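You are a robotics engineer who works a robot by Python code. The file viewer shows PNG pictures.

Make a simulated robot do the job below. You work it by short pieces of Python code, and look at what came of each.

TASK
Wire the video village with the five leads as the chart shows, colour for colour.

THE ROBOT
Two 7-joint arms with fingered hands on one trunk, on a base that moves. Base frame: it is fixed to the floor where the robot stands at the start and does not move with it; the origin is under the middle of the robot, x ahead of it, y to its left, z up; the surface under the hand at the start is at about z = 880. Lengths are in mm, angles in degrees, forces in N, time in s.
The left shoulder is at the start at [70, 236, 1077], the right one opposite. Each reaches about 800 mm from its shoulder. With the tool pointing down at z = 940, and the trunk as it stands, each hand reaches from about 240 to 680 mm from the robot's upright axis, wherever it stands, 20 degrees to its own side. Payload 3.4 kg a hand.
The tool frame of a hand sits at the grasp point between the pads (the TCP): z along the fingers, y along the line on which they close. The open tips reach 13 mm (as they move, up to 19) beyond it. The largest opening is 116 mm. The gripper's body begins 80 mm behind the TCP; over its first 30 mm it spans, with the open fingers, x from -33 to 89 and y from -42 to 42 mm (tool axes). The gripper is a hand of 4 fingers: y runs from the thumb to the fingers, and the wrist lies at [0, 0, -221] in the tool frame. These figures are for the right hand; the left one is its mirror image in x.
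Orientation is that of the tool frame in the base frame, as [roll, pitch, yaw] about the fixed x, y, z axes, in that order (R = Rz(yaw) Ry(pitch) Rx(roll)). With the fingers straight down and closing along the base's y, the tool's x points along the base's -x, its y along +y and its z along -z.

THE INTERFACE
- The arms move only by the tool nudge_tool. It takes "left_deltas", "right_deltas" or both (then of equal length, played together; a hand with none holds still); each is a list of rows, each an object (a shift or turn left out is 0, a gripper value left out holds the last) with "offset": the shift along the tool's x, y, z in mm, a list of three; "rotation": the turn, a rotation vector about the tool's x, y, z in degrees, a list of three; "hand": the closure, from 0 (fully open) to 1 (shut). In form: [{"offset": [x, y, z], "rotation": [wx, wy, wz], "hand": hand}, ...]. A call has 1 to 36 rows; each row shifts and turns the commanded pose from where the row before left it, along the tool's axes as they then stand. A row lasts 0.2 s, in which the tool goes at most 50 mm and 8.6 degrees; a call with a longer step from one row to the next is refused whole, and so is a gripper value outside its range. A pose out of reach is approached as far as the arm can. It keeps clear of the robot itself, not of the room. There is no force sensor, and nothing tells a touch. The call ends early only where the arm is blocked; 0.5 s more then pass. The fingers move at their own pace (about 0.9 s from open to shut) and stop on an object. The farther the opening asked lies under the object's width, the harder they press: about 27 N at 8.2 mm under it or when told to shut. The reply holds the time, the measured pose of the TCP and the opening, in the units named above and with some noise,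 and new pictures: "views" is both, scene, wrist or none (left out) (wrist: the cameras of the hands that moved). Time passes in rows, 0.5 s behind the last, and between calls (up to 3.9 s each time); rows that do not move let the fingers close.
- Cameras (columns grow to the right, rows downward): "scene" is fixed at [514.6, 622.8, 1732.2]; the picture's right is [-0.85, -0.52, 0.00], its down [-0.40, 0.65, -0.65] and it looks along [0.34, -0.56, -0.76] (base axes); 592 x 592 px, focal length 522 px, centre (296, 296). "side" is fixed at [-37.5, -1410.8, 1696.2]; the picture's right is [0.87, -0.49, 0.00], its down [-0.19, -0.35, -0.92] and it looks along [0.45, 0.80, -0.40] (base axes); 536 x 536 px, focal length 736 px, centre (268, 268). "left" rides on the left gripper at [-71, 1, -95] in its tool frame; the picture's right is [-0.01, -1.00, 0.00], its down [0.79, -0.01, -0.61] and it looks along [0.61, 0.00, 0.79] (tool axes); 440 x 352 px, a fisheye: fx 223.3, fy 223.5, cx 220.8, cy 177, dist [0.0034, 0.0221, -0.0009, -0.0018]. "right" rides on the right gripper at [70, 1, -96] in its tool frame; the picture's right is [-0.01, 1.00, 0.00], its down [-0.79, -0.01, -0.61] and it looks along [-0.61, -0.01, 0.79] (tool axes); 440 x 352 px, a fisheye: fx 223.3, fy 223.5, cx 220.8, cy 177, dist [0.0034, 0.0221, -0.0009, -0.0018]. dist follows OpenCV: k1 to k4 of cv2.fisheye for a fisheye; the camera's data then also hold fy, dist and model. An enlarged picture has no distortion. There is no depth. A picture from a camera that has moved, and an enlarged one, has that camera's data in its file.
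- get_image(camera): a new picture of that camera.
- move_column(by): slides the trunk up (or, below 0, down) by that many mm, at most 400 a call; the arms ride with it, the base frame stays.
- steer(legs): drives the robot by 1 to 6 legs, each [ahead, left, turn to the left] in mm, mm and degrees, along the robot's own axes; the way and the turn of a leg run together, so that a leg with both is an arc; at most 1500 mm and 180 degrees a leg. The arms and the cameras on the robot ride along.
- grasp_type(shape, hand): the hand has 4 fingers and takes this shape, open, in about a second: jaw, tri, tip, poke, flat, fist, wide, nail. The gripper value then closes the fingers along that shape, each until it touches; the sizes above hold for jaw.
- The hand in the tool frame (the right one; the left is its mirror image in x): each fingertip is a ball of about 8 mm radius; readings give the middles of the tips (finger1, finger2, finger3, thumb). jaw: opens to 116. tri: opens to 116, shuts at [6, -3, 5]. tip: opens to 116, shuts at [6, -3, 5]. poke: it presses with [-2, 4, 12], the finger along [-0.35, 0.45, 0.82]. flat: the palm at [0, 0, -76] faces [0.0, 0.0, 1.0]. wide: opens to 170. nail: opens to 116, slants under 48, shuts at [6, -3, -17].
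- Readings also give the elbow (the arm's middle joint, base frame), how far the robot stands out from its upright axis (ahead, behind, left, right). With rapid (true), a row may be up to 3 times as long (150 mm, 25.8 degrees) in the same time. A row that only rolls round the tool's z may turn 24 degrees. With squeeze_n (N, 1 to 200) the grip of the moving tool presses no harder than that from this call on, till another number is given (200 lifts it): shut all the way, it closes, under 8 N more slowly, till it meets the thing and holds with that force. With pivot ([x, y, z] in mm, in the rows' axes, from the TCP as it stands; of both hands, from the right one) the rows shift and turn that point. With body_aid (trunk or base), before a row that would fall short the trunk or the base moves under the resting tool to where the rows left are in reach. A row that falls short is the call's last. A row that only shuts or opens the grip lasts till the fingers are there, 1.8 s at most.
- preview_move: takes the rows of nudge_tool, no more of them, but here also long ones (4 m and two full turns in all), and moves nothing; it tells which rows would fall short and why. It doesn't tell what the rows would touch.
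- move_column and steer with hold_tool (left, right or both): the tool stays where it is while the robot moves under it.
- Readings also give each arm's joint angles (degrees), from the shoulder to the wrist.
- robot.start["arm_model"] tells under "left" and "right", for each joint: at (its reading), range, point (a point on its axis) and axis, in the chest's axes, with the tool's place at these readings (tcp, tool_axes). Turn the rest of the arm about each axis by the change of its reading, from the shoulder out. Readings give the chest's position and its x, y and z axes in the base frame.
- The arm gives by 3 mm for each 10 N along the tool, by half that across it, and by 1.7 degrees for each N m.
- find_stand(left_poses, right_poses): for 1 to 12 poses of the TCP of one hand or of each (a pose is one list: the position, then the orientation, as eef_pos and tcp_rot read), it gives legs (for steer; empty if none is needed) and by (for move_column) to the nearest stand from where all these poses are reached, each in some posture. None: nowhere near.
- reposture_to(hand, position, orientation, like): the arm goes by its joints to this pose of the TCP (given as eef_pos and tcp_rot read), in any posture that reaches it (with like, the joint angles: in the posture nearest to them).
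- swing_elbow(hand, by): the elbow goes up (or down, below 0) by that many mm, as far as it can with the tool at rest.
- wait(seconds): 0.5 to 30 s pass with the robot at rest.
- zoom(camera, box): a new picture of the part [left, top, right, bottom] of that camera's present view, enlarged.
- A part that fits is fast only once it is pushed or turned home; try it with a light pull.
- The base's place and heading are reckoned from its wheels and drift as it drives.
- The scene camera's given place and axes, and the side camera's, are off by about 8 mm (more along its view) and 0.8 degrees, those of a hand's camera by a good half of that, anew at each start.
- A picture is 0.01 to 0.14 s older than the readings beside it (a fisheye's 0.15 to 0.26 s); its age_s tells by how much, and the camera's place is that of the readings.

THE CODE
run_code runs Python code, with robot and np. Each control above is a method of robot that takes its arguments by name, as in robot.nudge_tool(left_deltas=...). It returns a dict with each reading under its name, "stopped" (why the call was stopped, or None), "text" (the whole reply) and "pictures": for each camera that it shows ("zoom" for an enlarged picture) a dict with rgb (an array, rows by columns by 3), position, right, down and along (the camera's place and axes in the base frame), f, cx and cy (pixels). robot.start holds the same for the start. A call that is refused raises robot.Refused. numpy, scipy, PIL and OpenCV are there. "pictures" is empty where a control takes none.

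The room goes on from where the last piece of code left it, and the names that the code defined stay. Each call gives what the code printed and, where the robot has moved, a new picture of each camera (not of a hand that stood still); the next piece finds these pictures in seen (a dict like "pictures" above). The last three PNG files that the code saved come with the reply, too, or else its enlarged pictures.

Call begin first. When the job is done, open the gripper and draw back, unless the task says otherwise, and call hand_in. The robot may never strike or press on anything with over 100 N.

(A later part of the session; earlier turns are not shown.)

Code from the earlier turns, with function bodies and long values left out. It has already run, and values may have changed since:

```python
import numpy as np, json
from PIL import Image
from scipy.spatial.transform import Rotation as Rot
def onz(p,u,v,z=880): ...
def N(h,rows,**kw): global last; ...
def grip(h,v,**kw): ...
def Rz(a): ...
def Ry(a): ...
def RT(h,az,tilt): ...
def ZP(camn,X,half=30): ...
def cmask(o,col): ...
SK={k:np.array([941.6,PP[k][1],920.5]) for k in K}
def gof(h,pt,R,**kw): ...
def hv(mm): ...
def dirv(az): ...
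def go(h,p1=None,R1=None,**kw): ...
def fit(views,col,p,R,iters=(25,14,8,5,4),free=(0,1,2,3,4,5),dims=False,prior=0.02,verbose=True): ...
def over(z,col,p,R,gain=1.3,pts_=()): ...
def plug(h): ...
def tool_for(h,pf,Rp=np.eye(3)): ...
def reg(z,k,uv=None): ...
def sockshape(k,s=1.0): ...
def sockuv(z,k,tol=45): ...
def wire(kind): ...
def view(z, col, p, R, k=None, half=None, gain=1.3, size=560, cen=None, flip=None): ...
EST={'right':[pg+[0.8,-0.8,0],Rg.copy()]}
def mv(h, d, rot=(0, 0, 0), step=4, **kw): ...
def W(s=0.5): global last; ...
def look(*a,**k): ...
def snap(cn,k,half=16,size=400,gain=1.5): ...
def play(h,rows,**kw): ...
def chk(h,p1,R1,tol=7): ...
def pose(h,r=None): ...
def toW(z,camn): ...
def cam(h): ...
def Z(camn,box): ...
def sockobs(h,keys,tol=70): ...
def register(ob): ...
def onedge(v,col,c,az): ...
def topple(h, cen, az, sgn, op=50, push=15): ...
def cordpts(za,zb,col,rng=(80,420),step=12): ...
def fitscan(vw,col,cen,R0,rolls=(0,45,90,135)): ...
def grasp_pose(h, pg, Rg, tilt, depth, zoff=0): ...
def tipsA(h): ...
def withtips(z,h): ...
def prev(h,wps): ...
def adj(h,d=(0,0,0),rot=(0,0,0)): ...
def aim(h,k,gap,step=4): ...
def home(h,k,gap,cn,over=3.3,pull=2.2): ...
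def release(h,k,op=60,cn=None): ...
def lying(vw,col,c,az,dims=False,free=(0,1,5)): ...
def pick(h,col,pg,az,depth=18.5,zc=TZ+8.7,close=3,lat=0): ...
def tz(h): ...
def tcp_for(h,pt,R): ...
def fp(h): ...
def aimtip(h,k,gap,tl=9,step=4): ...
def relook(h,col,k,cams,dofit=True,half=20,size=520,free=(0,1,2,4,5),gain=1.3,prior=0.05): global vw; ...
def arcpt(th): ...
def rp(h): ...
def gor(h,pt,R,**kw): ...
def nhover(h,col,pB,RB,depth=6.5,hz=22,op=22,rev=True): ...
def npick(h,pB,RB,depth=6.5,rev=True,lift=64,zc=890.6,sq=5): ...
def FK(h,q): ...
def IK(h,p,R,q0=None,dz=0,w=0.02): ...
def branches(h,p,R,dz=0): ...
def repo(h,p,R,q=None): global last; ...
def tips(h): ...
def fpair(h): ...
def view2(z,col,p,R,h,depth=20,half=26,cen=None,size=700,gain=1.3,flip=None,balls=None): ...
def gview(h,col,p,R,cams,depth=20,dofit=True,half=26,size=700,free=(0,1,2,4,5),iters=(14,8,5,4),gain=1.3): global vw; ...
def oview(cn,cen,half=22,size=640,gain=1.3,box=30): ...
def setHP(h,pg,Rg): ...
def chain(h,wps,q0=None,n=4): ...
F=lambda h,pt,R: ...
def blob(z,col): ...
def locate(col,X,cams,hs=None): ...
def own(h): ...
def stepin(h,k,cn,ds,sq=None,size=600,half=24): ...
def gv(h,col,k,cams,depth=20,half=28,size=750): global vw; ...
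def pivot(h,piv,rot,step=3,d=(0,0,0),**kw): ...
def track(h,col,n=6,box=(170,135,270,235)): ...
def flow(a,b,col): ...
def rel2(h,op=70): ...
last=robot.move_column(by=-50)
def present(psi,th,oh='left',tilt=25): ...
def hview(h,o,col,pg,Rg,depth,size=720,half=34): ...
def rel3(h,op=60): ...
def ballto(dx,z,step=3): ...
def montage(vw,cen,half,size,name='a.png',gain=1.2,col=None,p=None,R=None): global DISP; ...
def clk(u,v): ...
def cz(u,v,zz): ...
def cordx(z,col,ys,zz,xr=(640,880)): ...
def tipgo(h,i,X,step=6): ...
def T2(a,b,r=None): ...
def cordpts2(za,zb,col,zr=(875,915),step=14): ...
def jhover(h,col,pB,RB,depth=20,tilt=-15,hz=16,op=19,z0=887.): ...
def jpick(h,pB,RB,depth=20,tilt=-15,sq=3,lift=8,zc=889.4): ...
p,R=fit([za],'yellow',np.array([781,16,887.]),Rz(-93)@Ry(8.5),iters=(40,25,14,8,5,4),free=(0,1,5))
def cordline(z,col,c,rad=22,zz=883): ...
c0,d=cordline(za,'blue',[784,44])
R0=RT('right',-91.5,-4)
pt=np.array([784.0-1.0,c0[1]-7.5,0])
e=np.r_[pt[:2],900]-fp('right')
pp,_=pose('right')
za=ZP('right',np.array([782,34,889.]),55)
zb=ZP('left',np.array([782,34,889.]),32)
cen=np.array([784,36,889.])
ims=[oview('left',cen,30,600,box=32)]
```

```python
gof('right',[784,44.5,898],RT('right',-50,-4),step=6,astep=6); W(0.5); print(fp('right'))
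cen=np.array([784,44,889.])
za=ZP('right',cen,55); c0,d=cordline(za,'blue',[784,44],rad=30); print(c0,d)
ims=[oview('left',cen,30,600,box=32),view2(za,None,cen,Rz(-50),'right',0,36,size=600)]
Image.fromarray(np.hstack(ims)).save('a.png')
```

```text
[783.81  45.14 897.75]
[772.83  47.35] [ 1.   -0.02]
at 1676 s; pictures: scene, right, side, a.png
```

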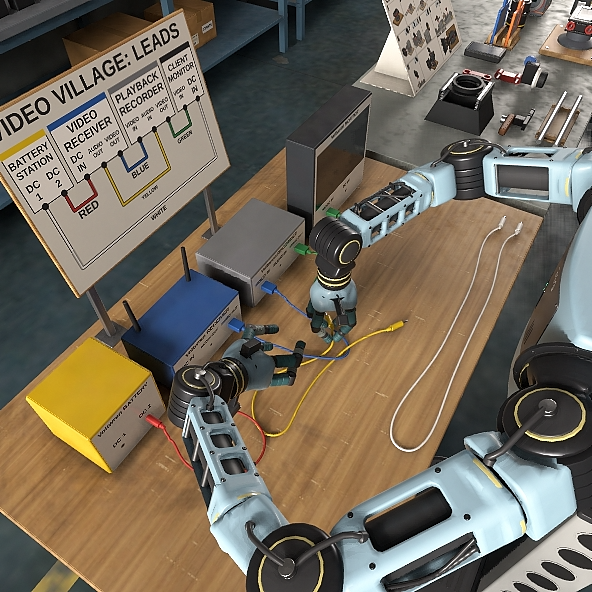

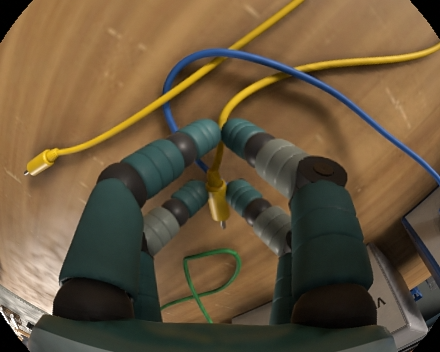

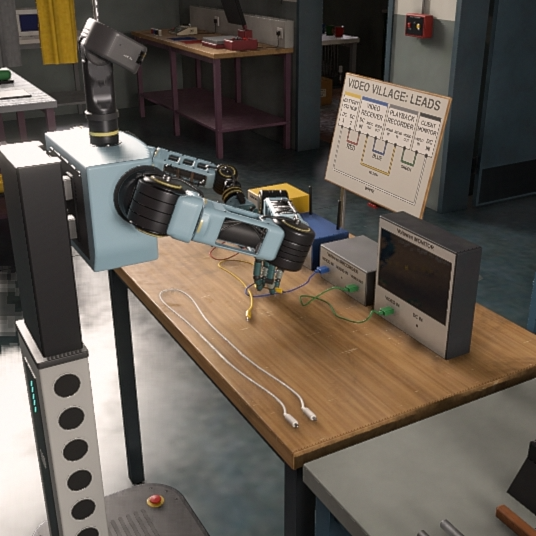

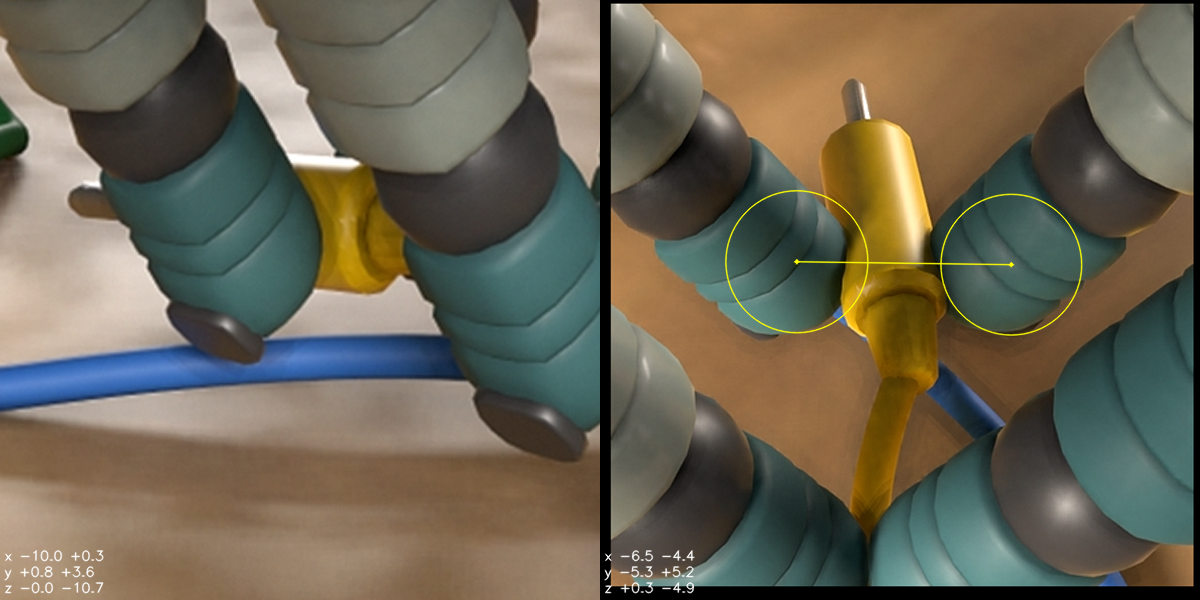

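```python
ims=[]
mv('right',[0,0.7,-5],step=2,squeeze_n=2.5); W(0.5); ims.append(oview('left',cen,26,600,box=30)); print(fp('right'),last['right_fingertips'])
mv('right',[0,0,-2],step=1); W(0.5); ims.append(oview('left',cen,26,600,box=30)); print(fp('right'),last['right_fingertips'])
mv('right',[0,0,-1.8],step=1); W(0.5); ims.append(oview('left',cen,26,600,box=30)); print(fp('right'),last['right_fingertips'])
Image.fromarray(np.hstack(ims)).save('a.png')
```

```text
moved right [-0.4 -0.  -3.8] asked [ 0.   0.7 -5. ] rot [-179.8, -4.1, 130.0] op 0.1
[783.51  45.14 894.05] [[19.2, 8.9, 5.9], [-18.8, 11.4, 4.2], [-19.1, -12.9, 5.1], [18.5, -6.2, 6.2]]
moved right [ 0.2  0.4 -3.1] asked [ 0.  0. -2.] rot [-179.9, -4.1, 130.0] op 0.1
[783.71  45.44 890.95] [[19.2, 8.9, 5.9], [-18.8, 11.4, 4.2], [-19.1, -12.9, 5.1], [18.5, -6.2, 6.2]]
moved right [ 0.3  0.5 -0.1] asked [ 0.   0.  -1.8] rot [-179.9, -4.0, 129.9] op 0.1
[783.99  46.02 890.89] [[19.2, 8.9, 5.9], [-18.8, 11.4, 4.2], [-19.1, -12.9, 5.1], [18.5, -6.2, 6.2]]
at 1681 s; pictures: scene, right, side, a.png
```

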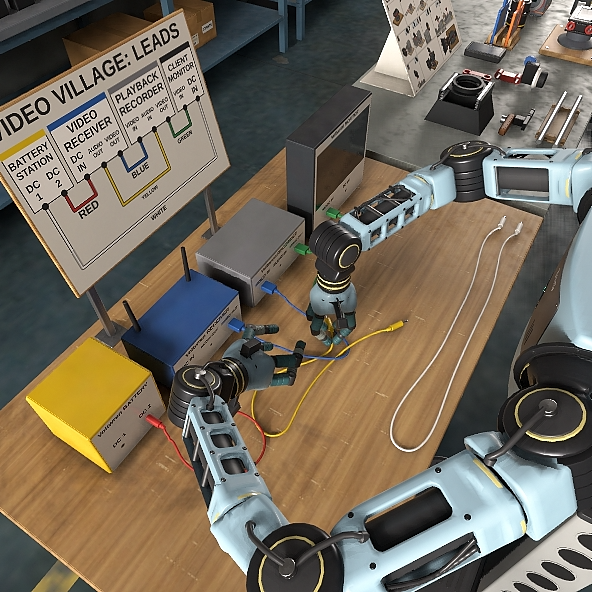

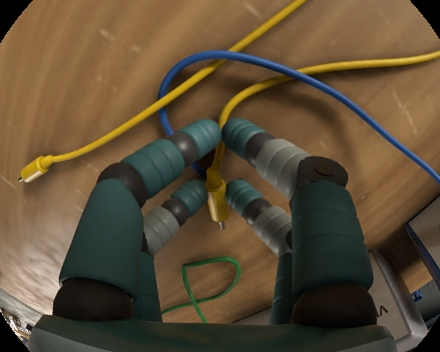

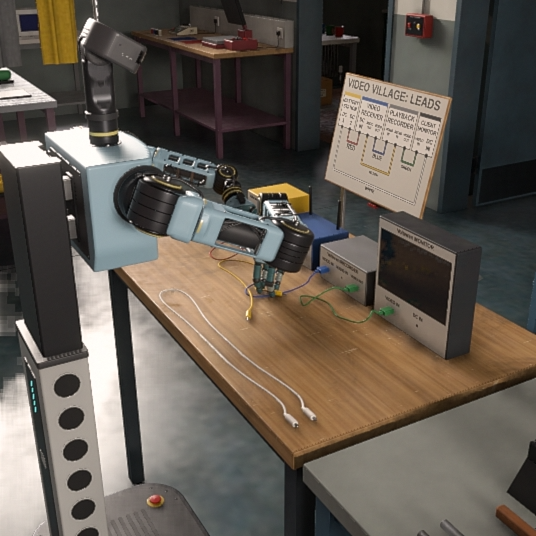

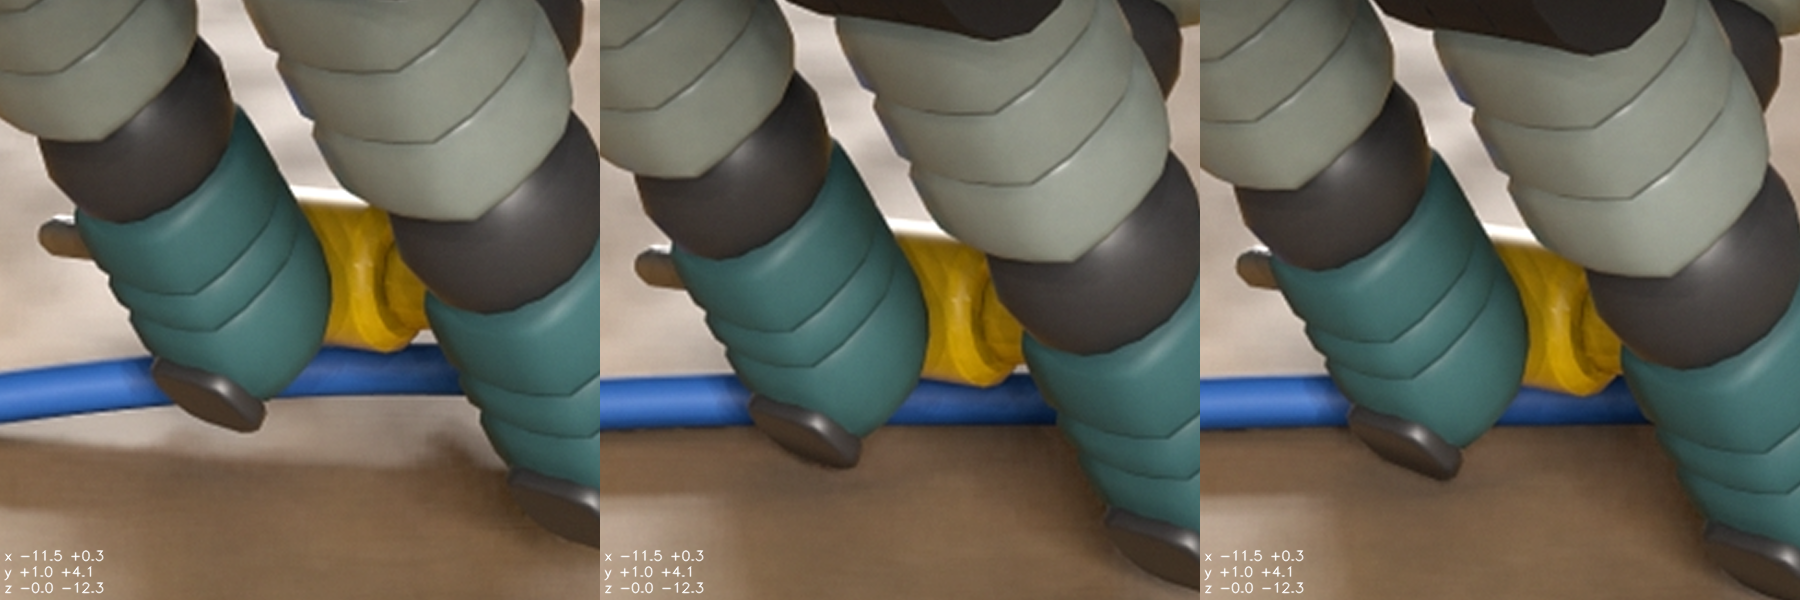

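```python
ims=[ims[2]]
mv('right',[0,0,-1.8],step=1); W(1.0); ims.append(oview('left',cen,26,600,box=30)); print(fp('right'),last['right_fingertips'])
mv('right',[0,0,9],step=3,squeeze_n=5); W(0.5); ims.append(oview('left',cen+[0,0,8],26,600,box=30)); print(fp('right'),last['right_fingertips'])
Image.fromarray(np.hstack(ims)).save('a.png')
```

```text
moved right [ 0.2  0.2 -0.3] asked [ 0.   0.  -1.8] rot [-180.0, -3.7, 129.9] op 0.1
[784.21  46.2  890.68] [[19.2, 8.9, 5.9], [-18.8, 11.4, 4.2], [-19.4, -13.9, 4.6], [18.5, -6.2, 6.2]]
moved right [0.8 0.3 5.3] asked [0. 0. 9.] rot [-179.8, -4.0, 129.9] op 0.1
[784.89  46.52 895.89] [[19.2, 8.9, 5.9], [-18.8, 10.3, 5.2], [-19.1, -12.8, 4.7], [18.5, -6.2, 6.2]]
at 1684 s; pictures: scene, right, side, a.png
```

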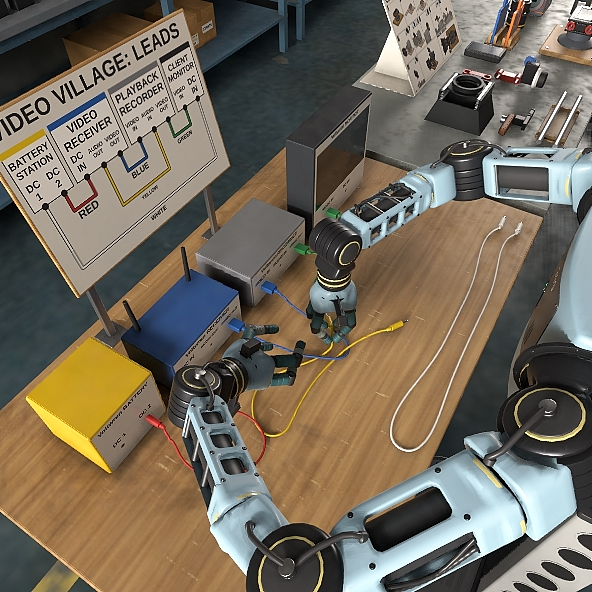

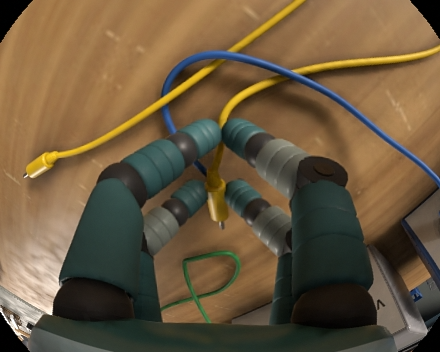

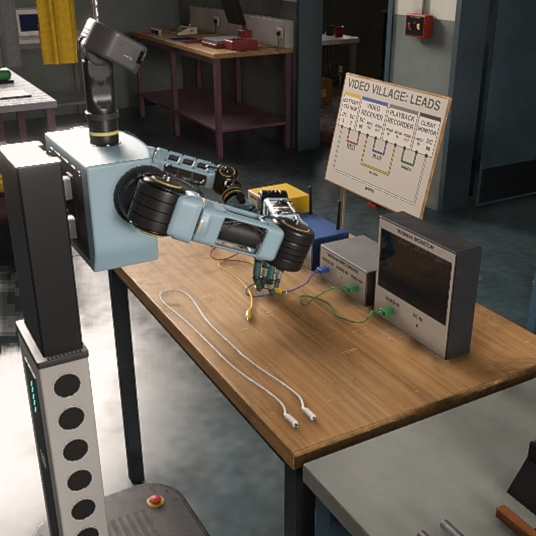

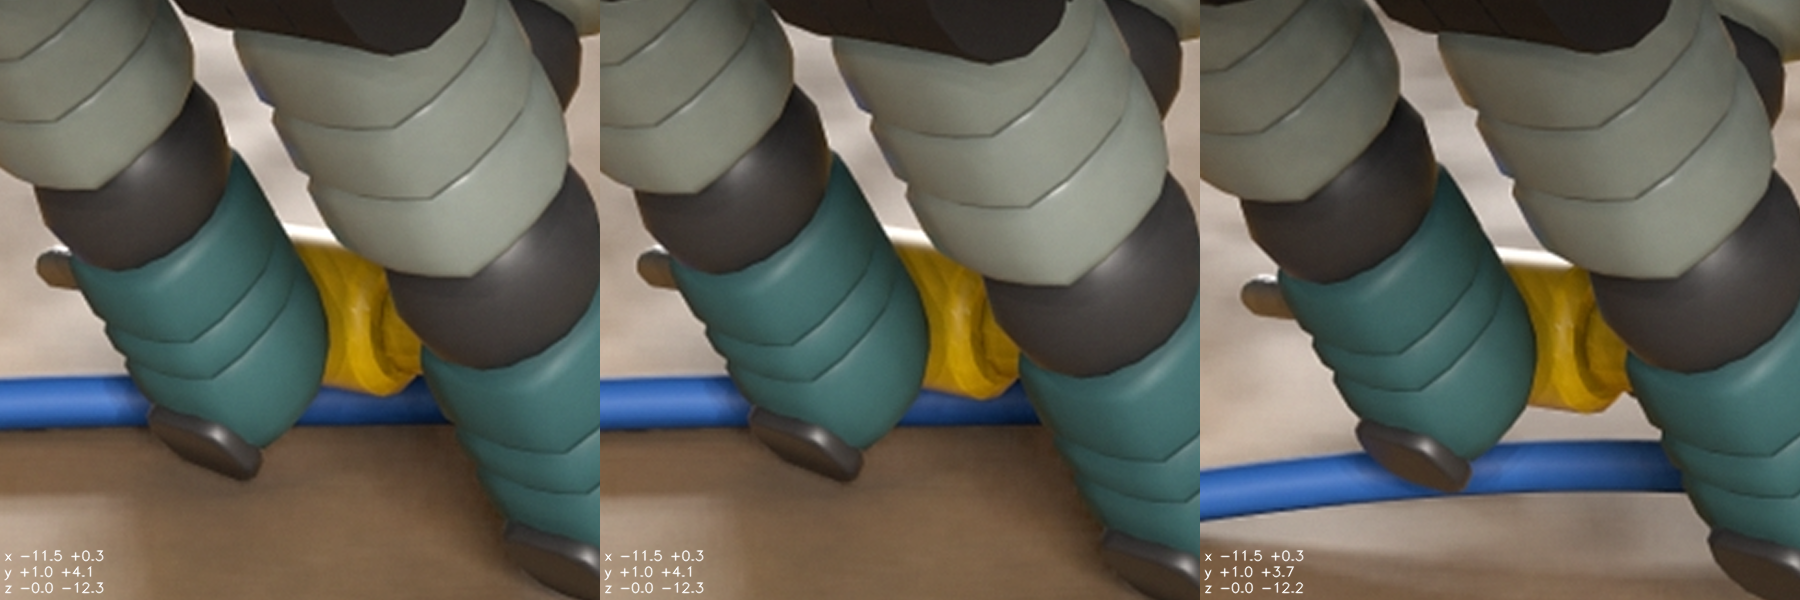

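```python
gof('right',[790,20,905],RT('right',-14,2),step=8,astep=6); W(0.6); print(fp('right'),last['right_fingertips'])
c=fp('right'); zb=ZP('left',c,28); za=ZP('right',c,50)
print(zb['position'],zb['position']-c)
p,R=fit([za],'yellow',c+18*dirv(-6)+[0,0,-3.5],Rz(-6)@Ry(3),iters=(25,14,8,5,4),free=(0,1,5))
ims=[view(zb,None,c,np.eye(3),half=36,cen=c+[4,0,0],size=900,gain=1.4),view2(za,'yellow',p,R,'right',18,30,size=900)]
Image.fromarray(np.hstack(ims)).save('a.png')
```

```text
[790.23  20.37 905.63] [[19.2, 8.9, 5.9], [-18.8, 10.3, 5.2], [-19.1, -12.8, 4.7], [18.5, -6.2, 6.2]]
[805.72 300.75 975.3 ] [ 15.49 280.38  69.67]
yellow front [809.74  15.69 902.03] az -8.7 pitch(up) -3.0 roll -0.1 n [70] rms 0.08
at 1687 s; pictures: scene, right, side, a.png
```

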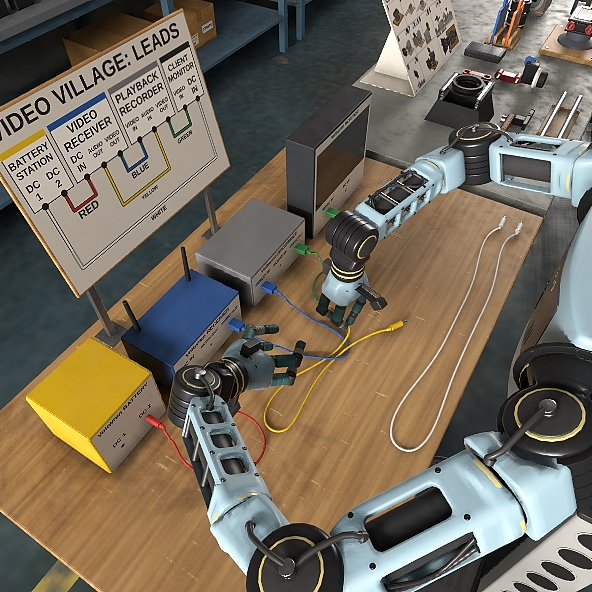

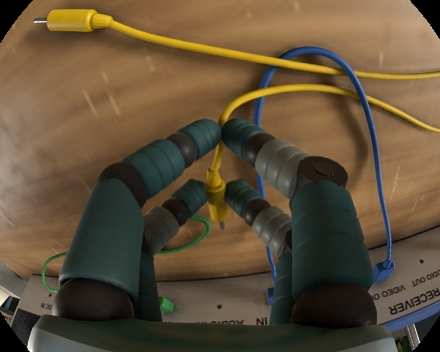

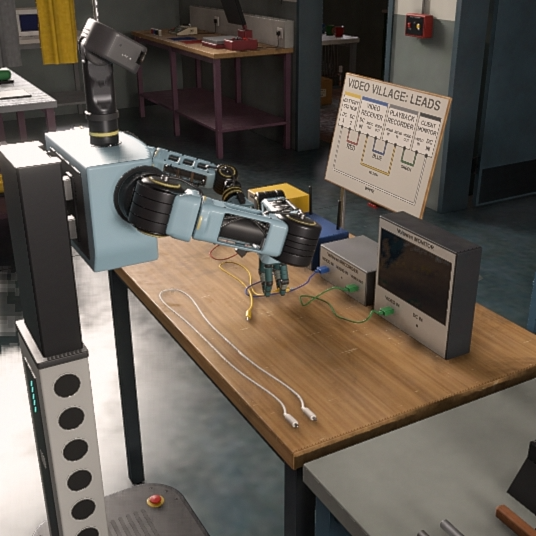

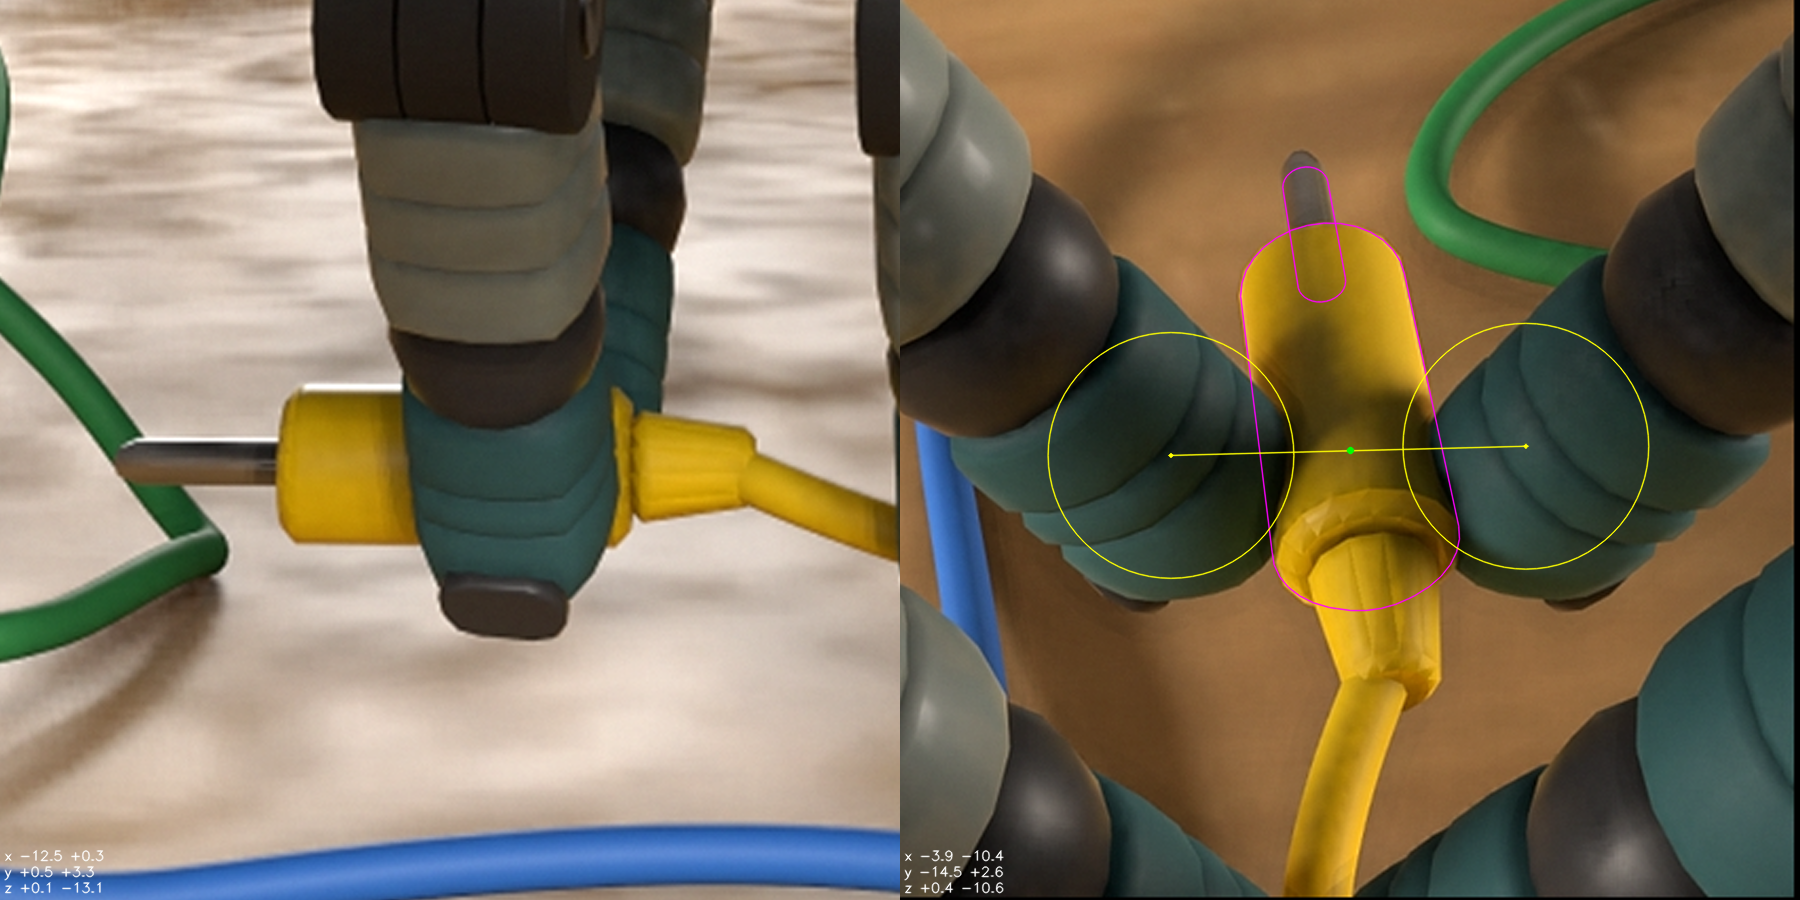

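```python
def sideshift(a,b,cen,pr):
    # vertical shift of the yellow plug against the nail between two zooms
    pass
z0=ZP('left',c,28); o0=own('right')
N('right',[{}],squeeze_n=20); W(0.5); z1=ZP('left',c,28); o1=own('right'); print(last['time_s'],last['right_fingertips'])
W(2.5); z2=ZP('left',c,28); o2=own('right'); print(last['time_s'],last['right_fingertips'])
N('right',[{}],squeeze_n=5); W(0.5); z3=ZP('left',c,28); o3=own('right'); print(last['time_s'],last['right_fingertips'])
for o in (o1,o2,o3):
    try: print(flow(o0,o,'yellow'))
    except Exception as e: print('ecc fail')
Image.fromarray(np.hstack([view(v,None,c,np.eye(3),half=20,cen=c+[4,0,0],size=470,gain=1.4) for v in (z0,z1,z2,z3)])).save('a.png')
```

```text
1687.7 [[19.5, 8.9, 6.0], [-18.8, 10.3, 5.2], [-18.7, -12.0, 4.8], [19.5, -5.7, 5.9]]
1690.2 [[19.5, 8.9, 6.0], [-18.8, 10.3, 5.2], [-18.7, -12.0, 4.8], [19.5, -5.7, 5.9]]
1691.5 [[19.2, 9.0, 5.9], [-18.8, 10.3, 5.2], [-19.2, -13.5, 5.4], [18.2, -5.5, 6.5]]
[1.03 3.25]
[0.95 3.19]
[ 1.19 -1.49]
at 1692 s; pictures: scene, side, a.png
```

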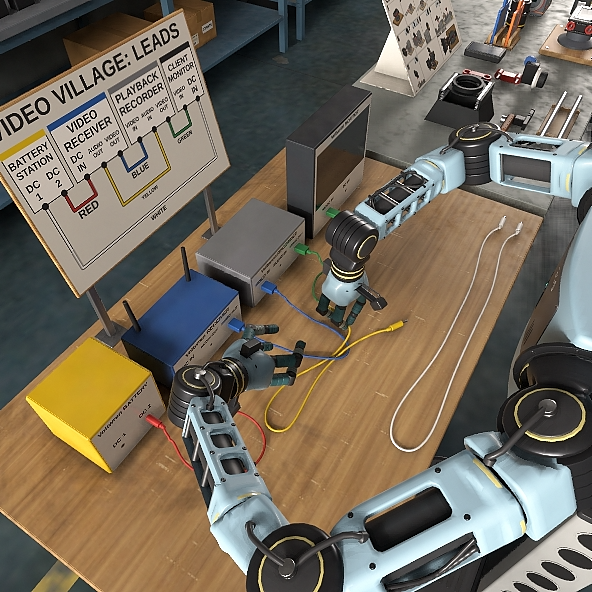

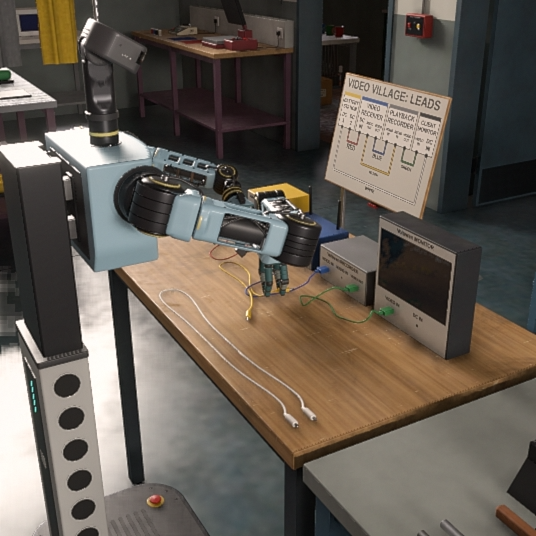

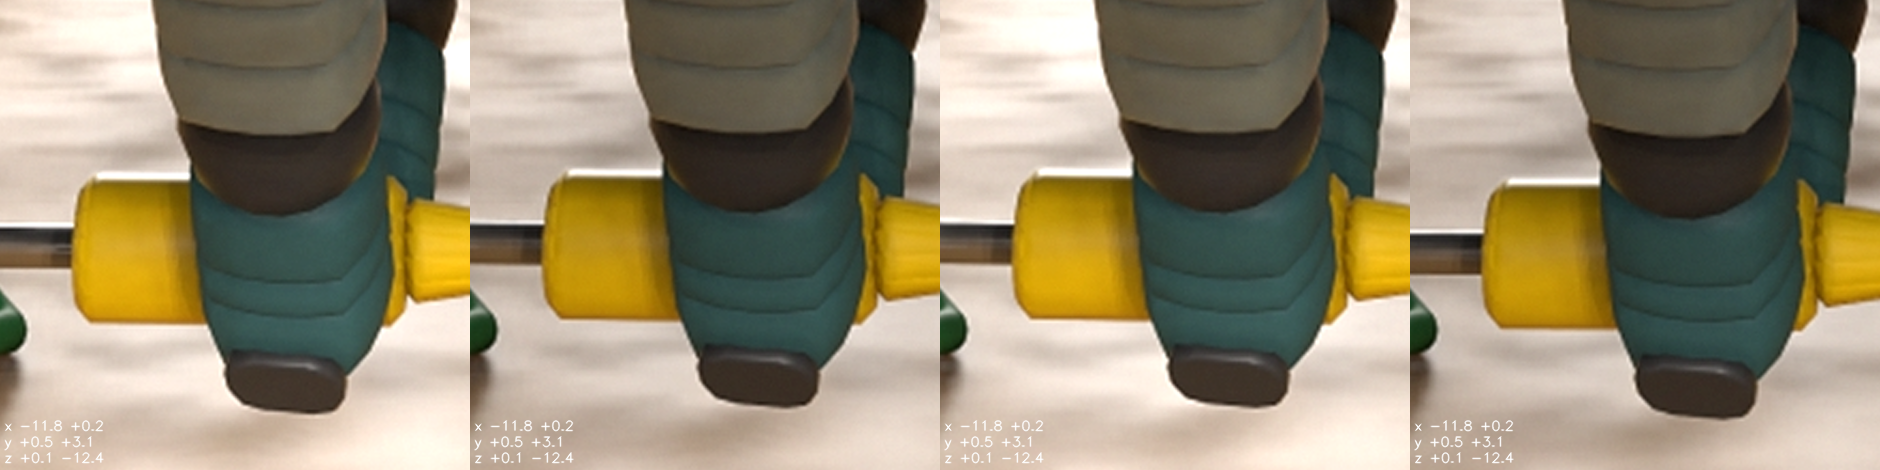

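```python
N('right',[{}],squeeze_n=7)
EST['right']=[fp('right')+18.2*dirv(-8.7)+[0,0,-1.3],Rz(-8.7)@Ry(-0.5)]
setHP('right',*EST['right'])
go('left',[862,112,990],RT('left',-82,72))
mv('right',[10,-8,24],step=8)
t=SK['rcA']-[45,0,-6]; rot=Rot.from_matrix(EST['right'][1].T).as_rotvec(degrees=True)
mv('right',t-EST['right'][0],rot,step=9)
aim('right','rcA',28)
look('right','yellow','rcA',['left','right','scene'],half=32,size=620)
```

```text
[-37.07   1.71   6.39] [5.36 1.35 0.58]
moved right [  8.97 -10.75  23.  ] asked [10. -8. 24.] rot [-179.6, 1.9, 165.6] op 0.1
moved right [ 78.41 -33.52  -0.3 ] asked [ 78.27 -35.23  -1.5 ] rot [-179.5, 1.6, 174.5] op 0.1
moved right [16.81 -1.7  -6.8 ] asked [17.  0. -6.] rot [-179.5, 1.6, 174.5] op 0.1
left [-0.51 -0.31  0.61]
right [-0.99  0.51 -1.49]
scene [ 0.08 -0.05  0.08]
est [-28.   0.   0.] [-0.  0.  0.]
at 1700 s; pictures: scene, right, left, side, a.png
```

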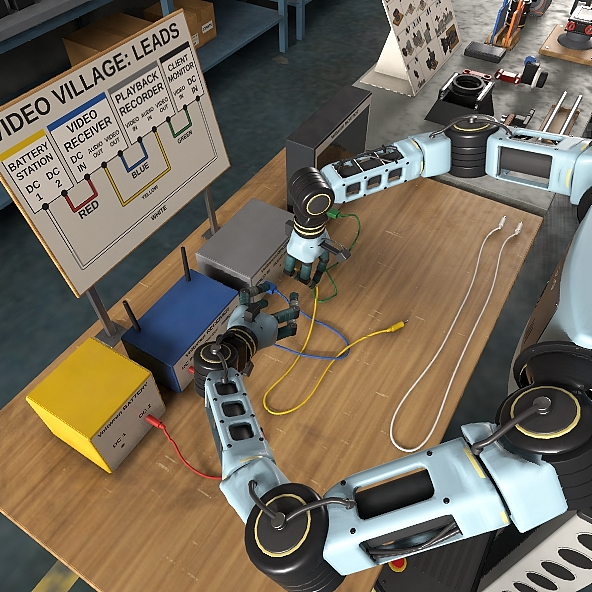

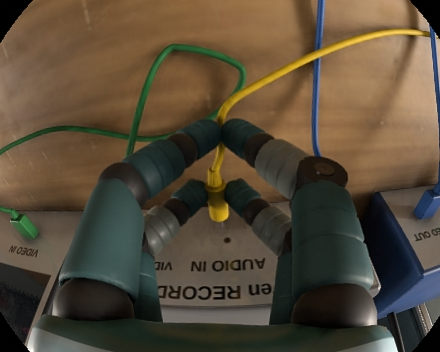

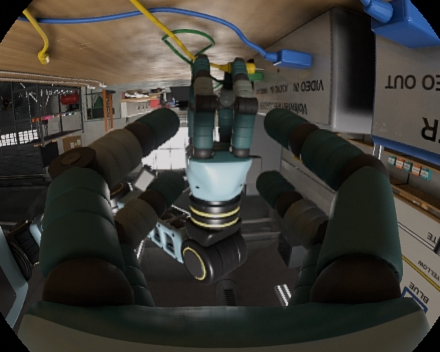

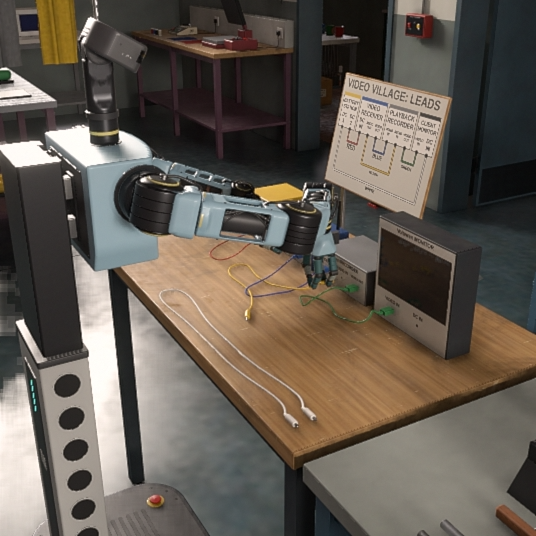

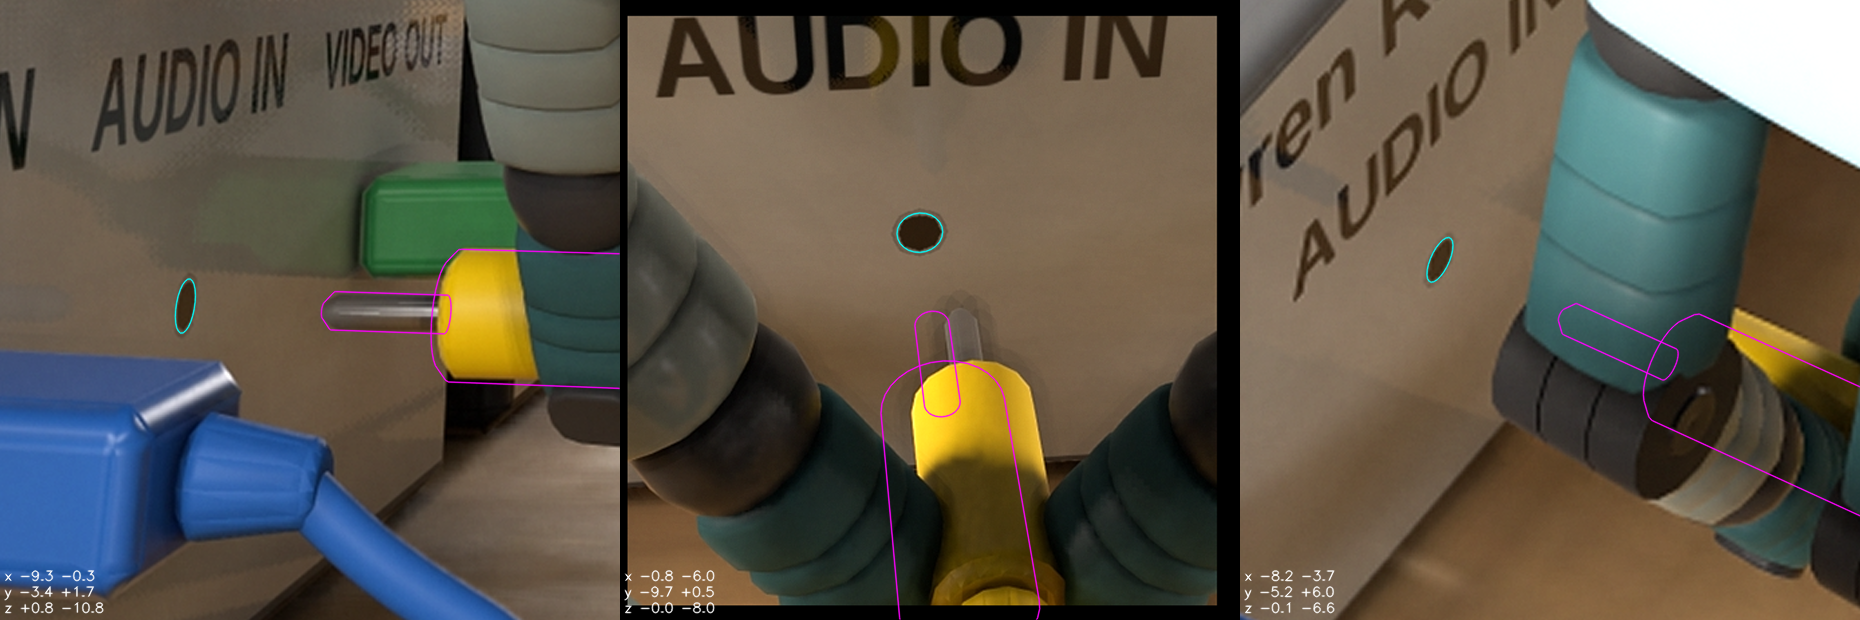

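```python
adj('right',(0.6,-3.0,-0.4)); aim('right','rcA',17)
look('right','yellow','rcA',['left','right'],half=20,size=800)
```

```text
moved right [11.58  4.07 -0.3 ] asked [10.4  3.   0.4] rot [-179.5, 1.6, 174.5] op 0.1
left [-0.52 -0.3   0.54]
right [ 0.04 -0.36  0.11]
est [-17.   0.   0.] [-0.  0.  0.]
at 1702 s; pictures: scene, right, side, a.png
```

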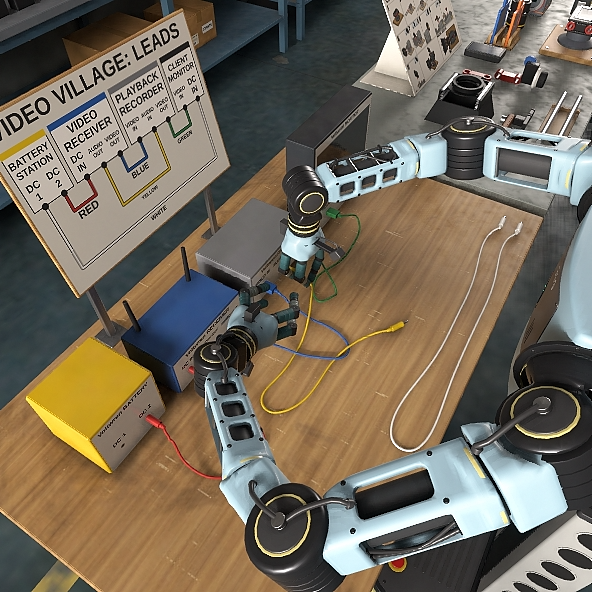

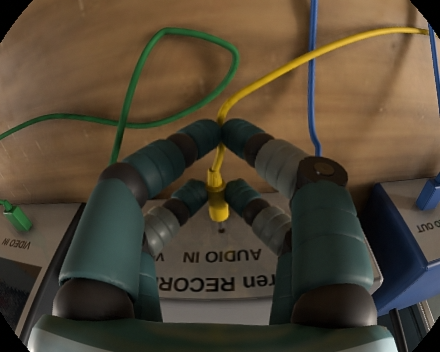

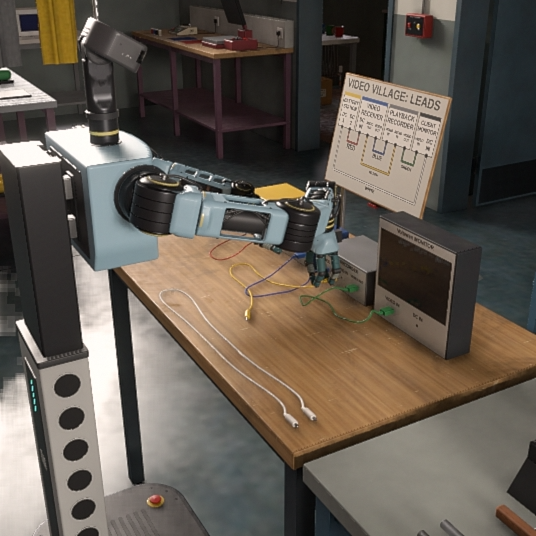

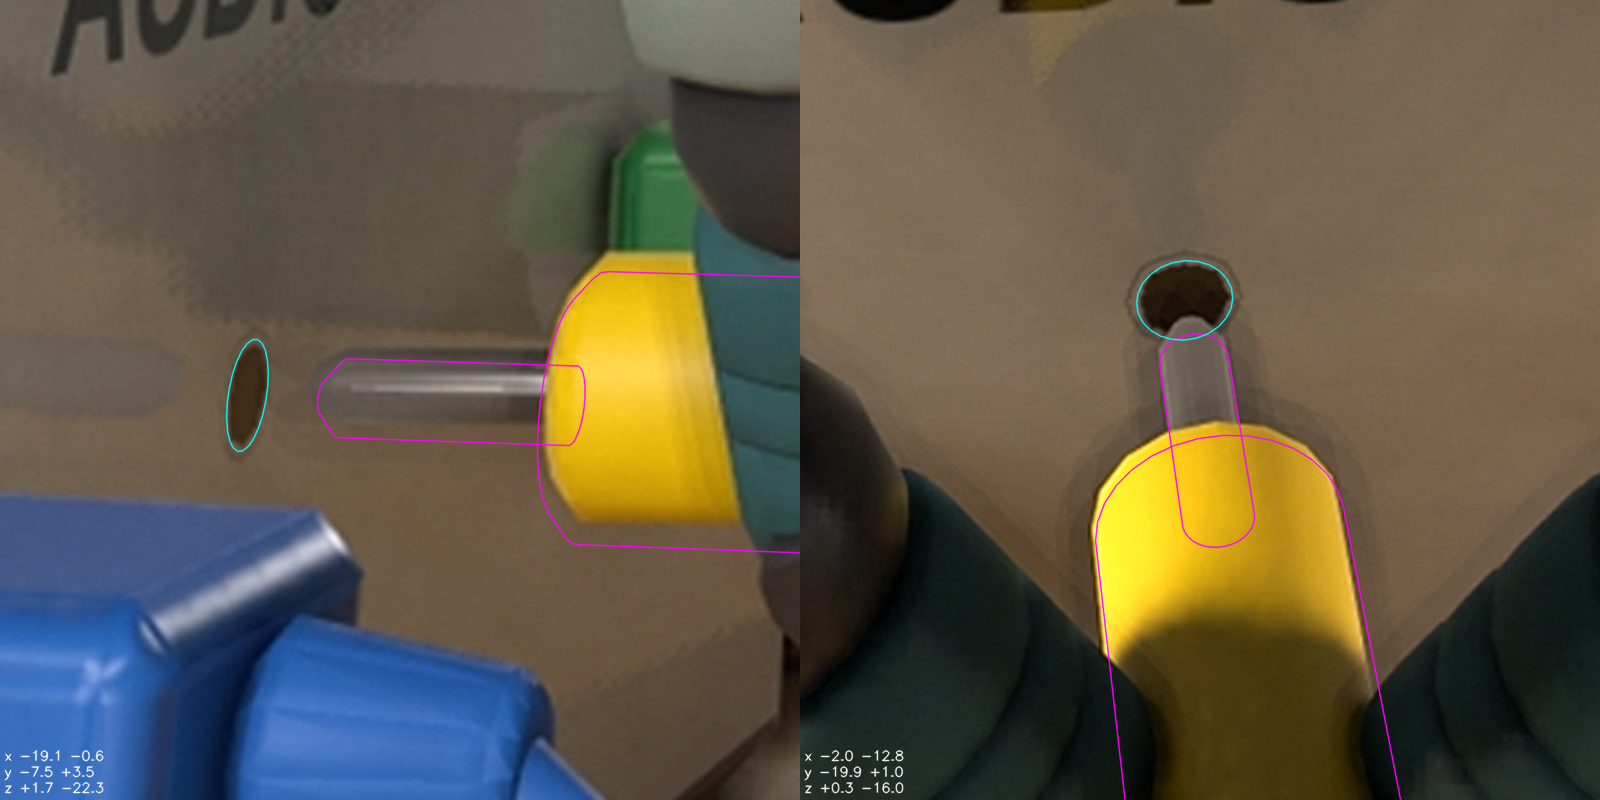

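```python
adj('right',(0,0.15,0.9),(0,1.5,0)); aim('right','rcA',13.3,step=2)
look('right','yellow','rcA',['left','right'],half=20,size=800,fresh=False)
```

```text
moved right [ 3.79  1.02 -0.7 ] asked [ 3.62 -0.15 -1.87] rot [-179.9, 2.9, 174.4] op 0.1
left None
no socket
right None
est [-13.3   0.    0. ] [-0. -0. -0.]
at 1703 s; pictures: scene, right, side, a.png
```

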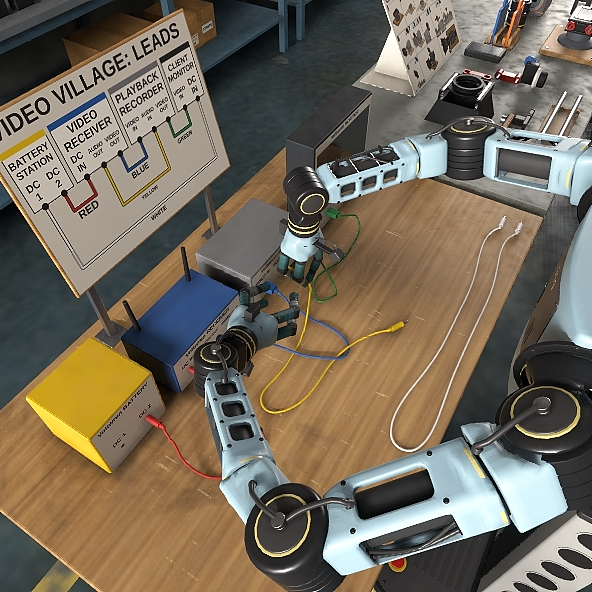

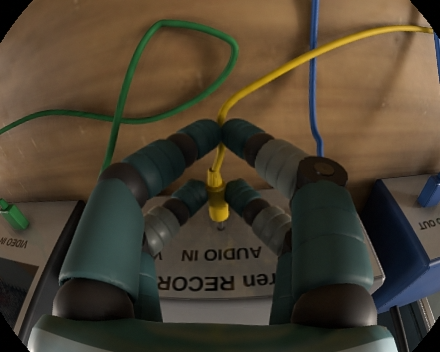

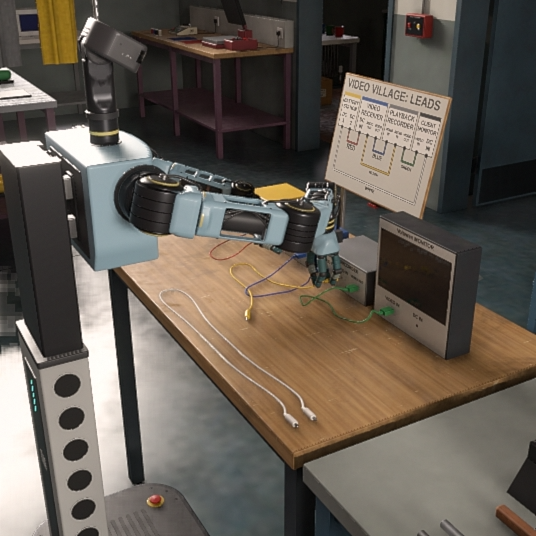

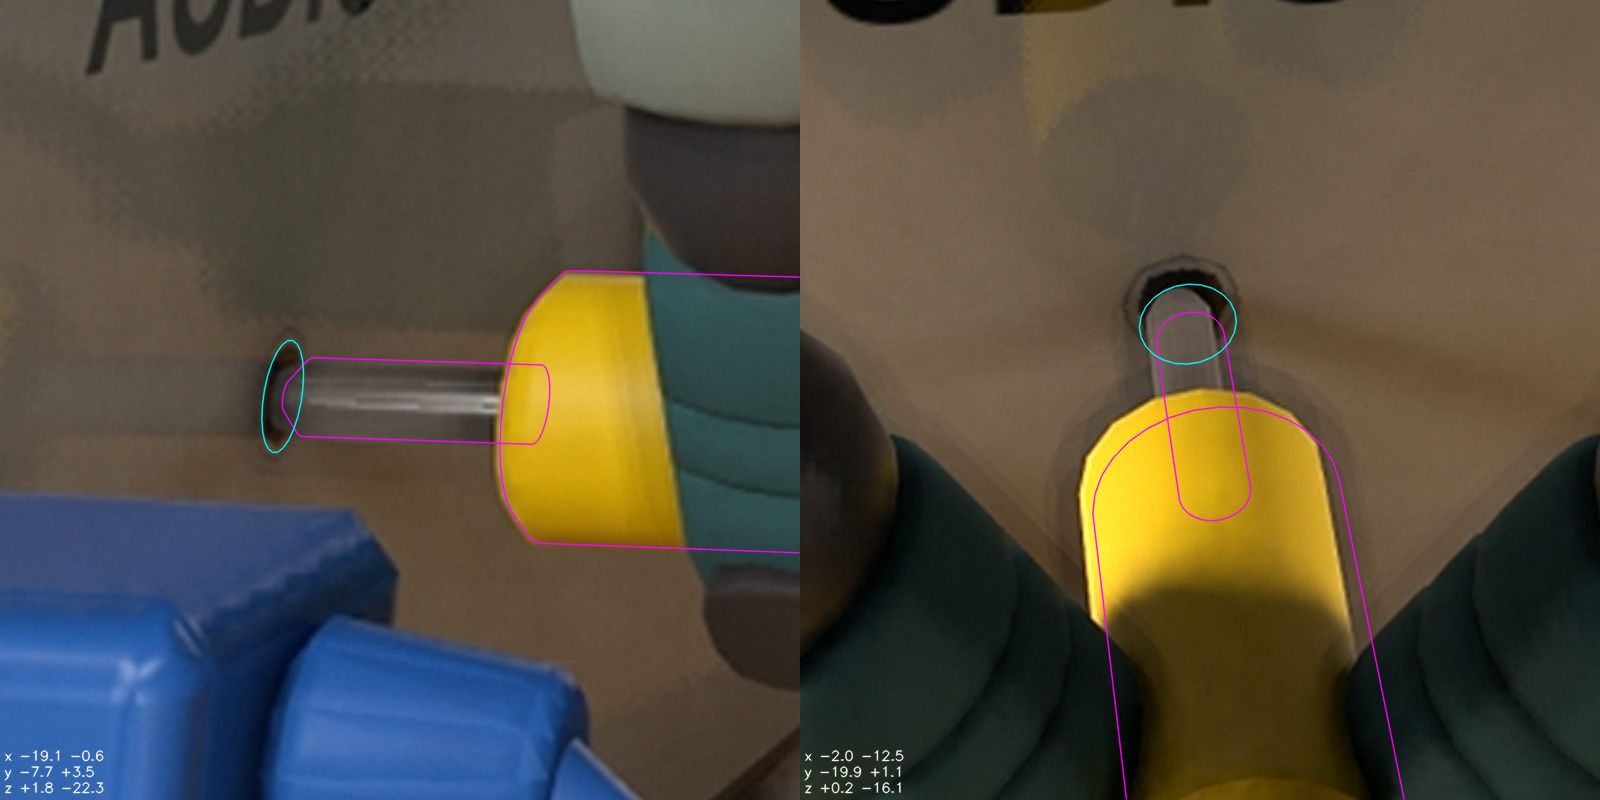

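```python
stepin('right','rcA','left',[[3,-0.1,0],[3,0,0],[3,0,0]],sq=[14,22,22])
```

```text
moved right [ 1.51 -1.19  0.4 ] asked [ 3.  -0.1  0. ] rot [-180.0, 2.9, 174.4] op 0.1
moved right [ 1.5   0.81 -0.6 ] asked [3. 0. 0.] rot [-179.9, 2.7, 174.5] op 0.1
moved right [0.2 0.3 0.2] asked [3. 0. 0.] rot [-180.0, 2.7, 174.5] op 0.1
1707.8 [[18.7, 7.2, 6.3], [-18.9, 9.1, 5.0], [-19.4, -12.0, 5.4], [19.7, -4.4, 5.5]]
at 1708 s; pictures: scene, right, side, a.png
```

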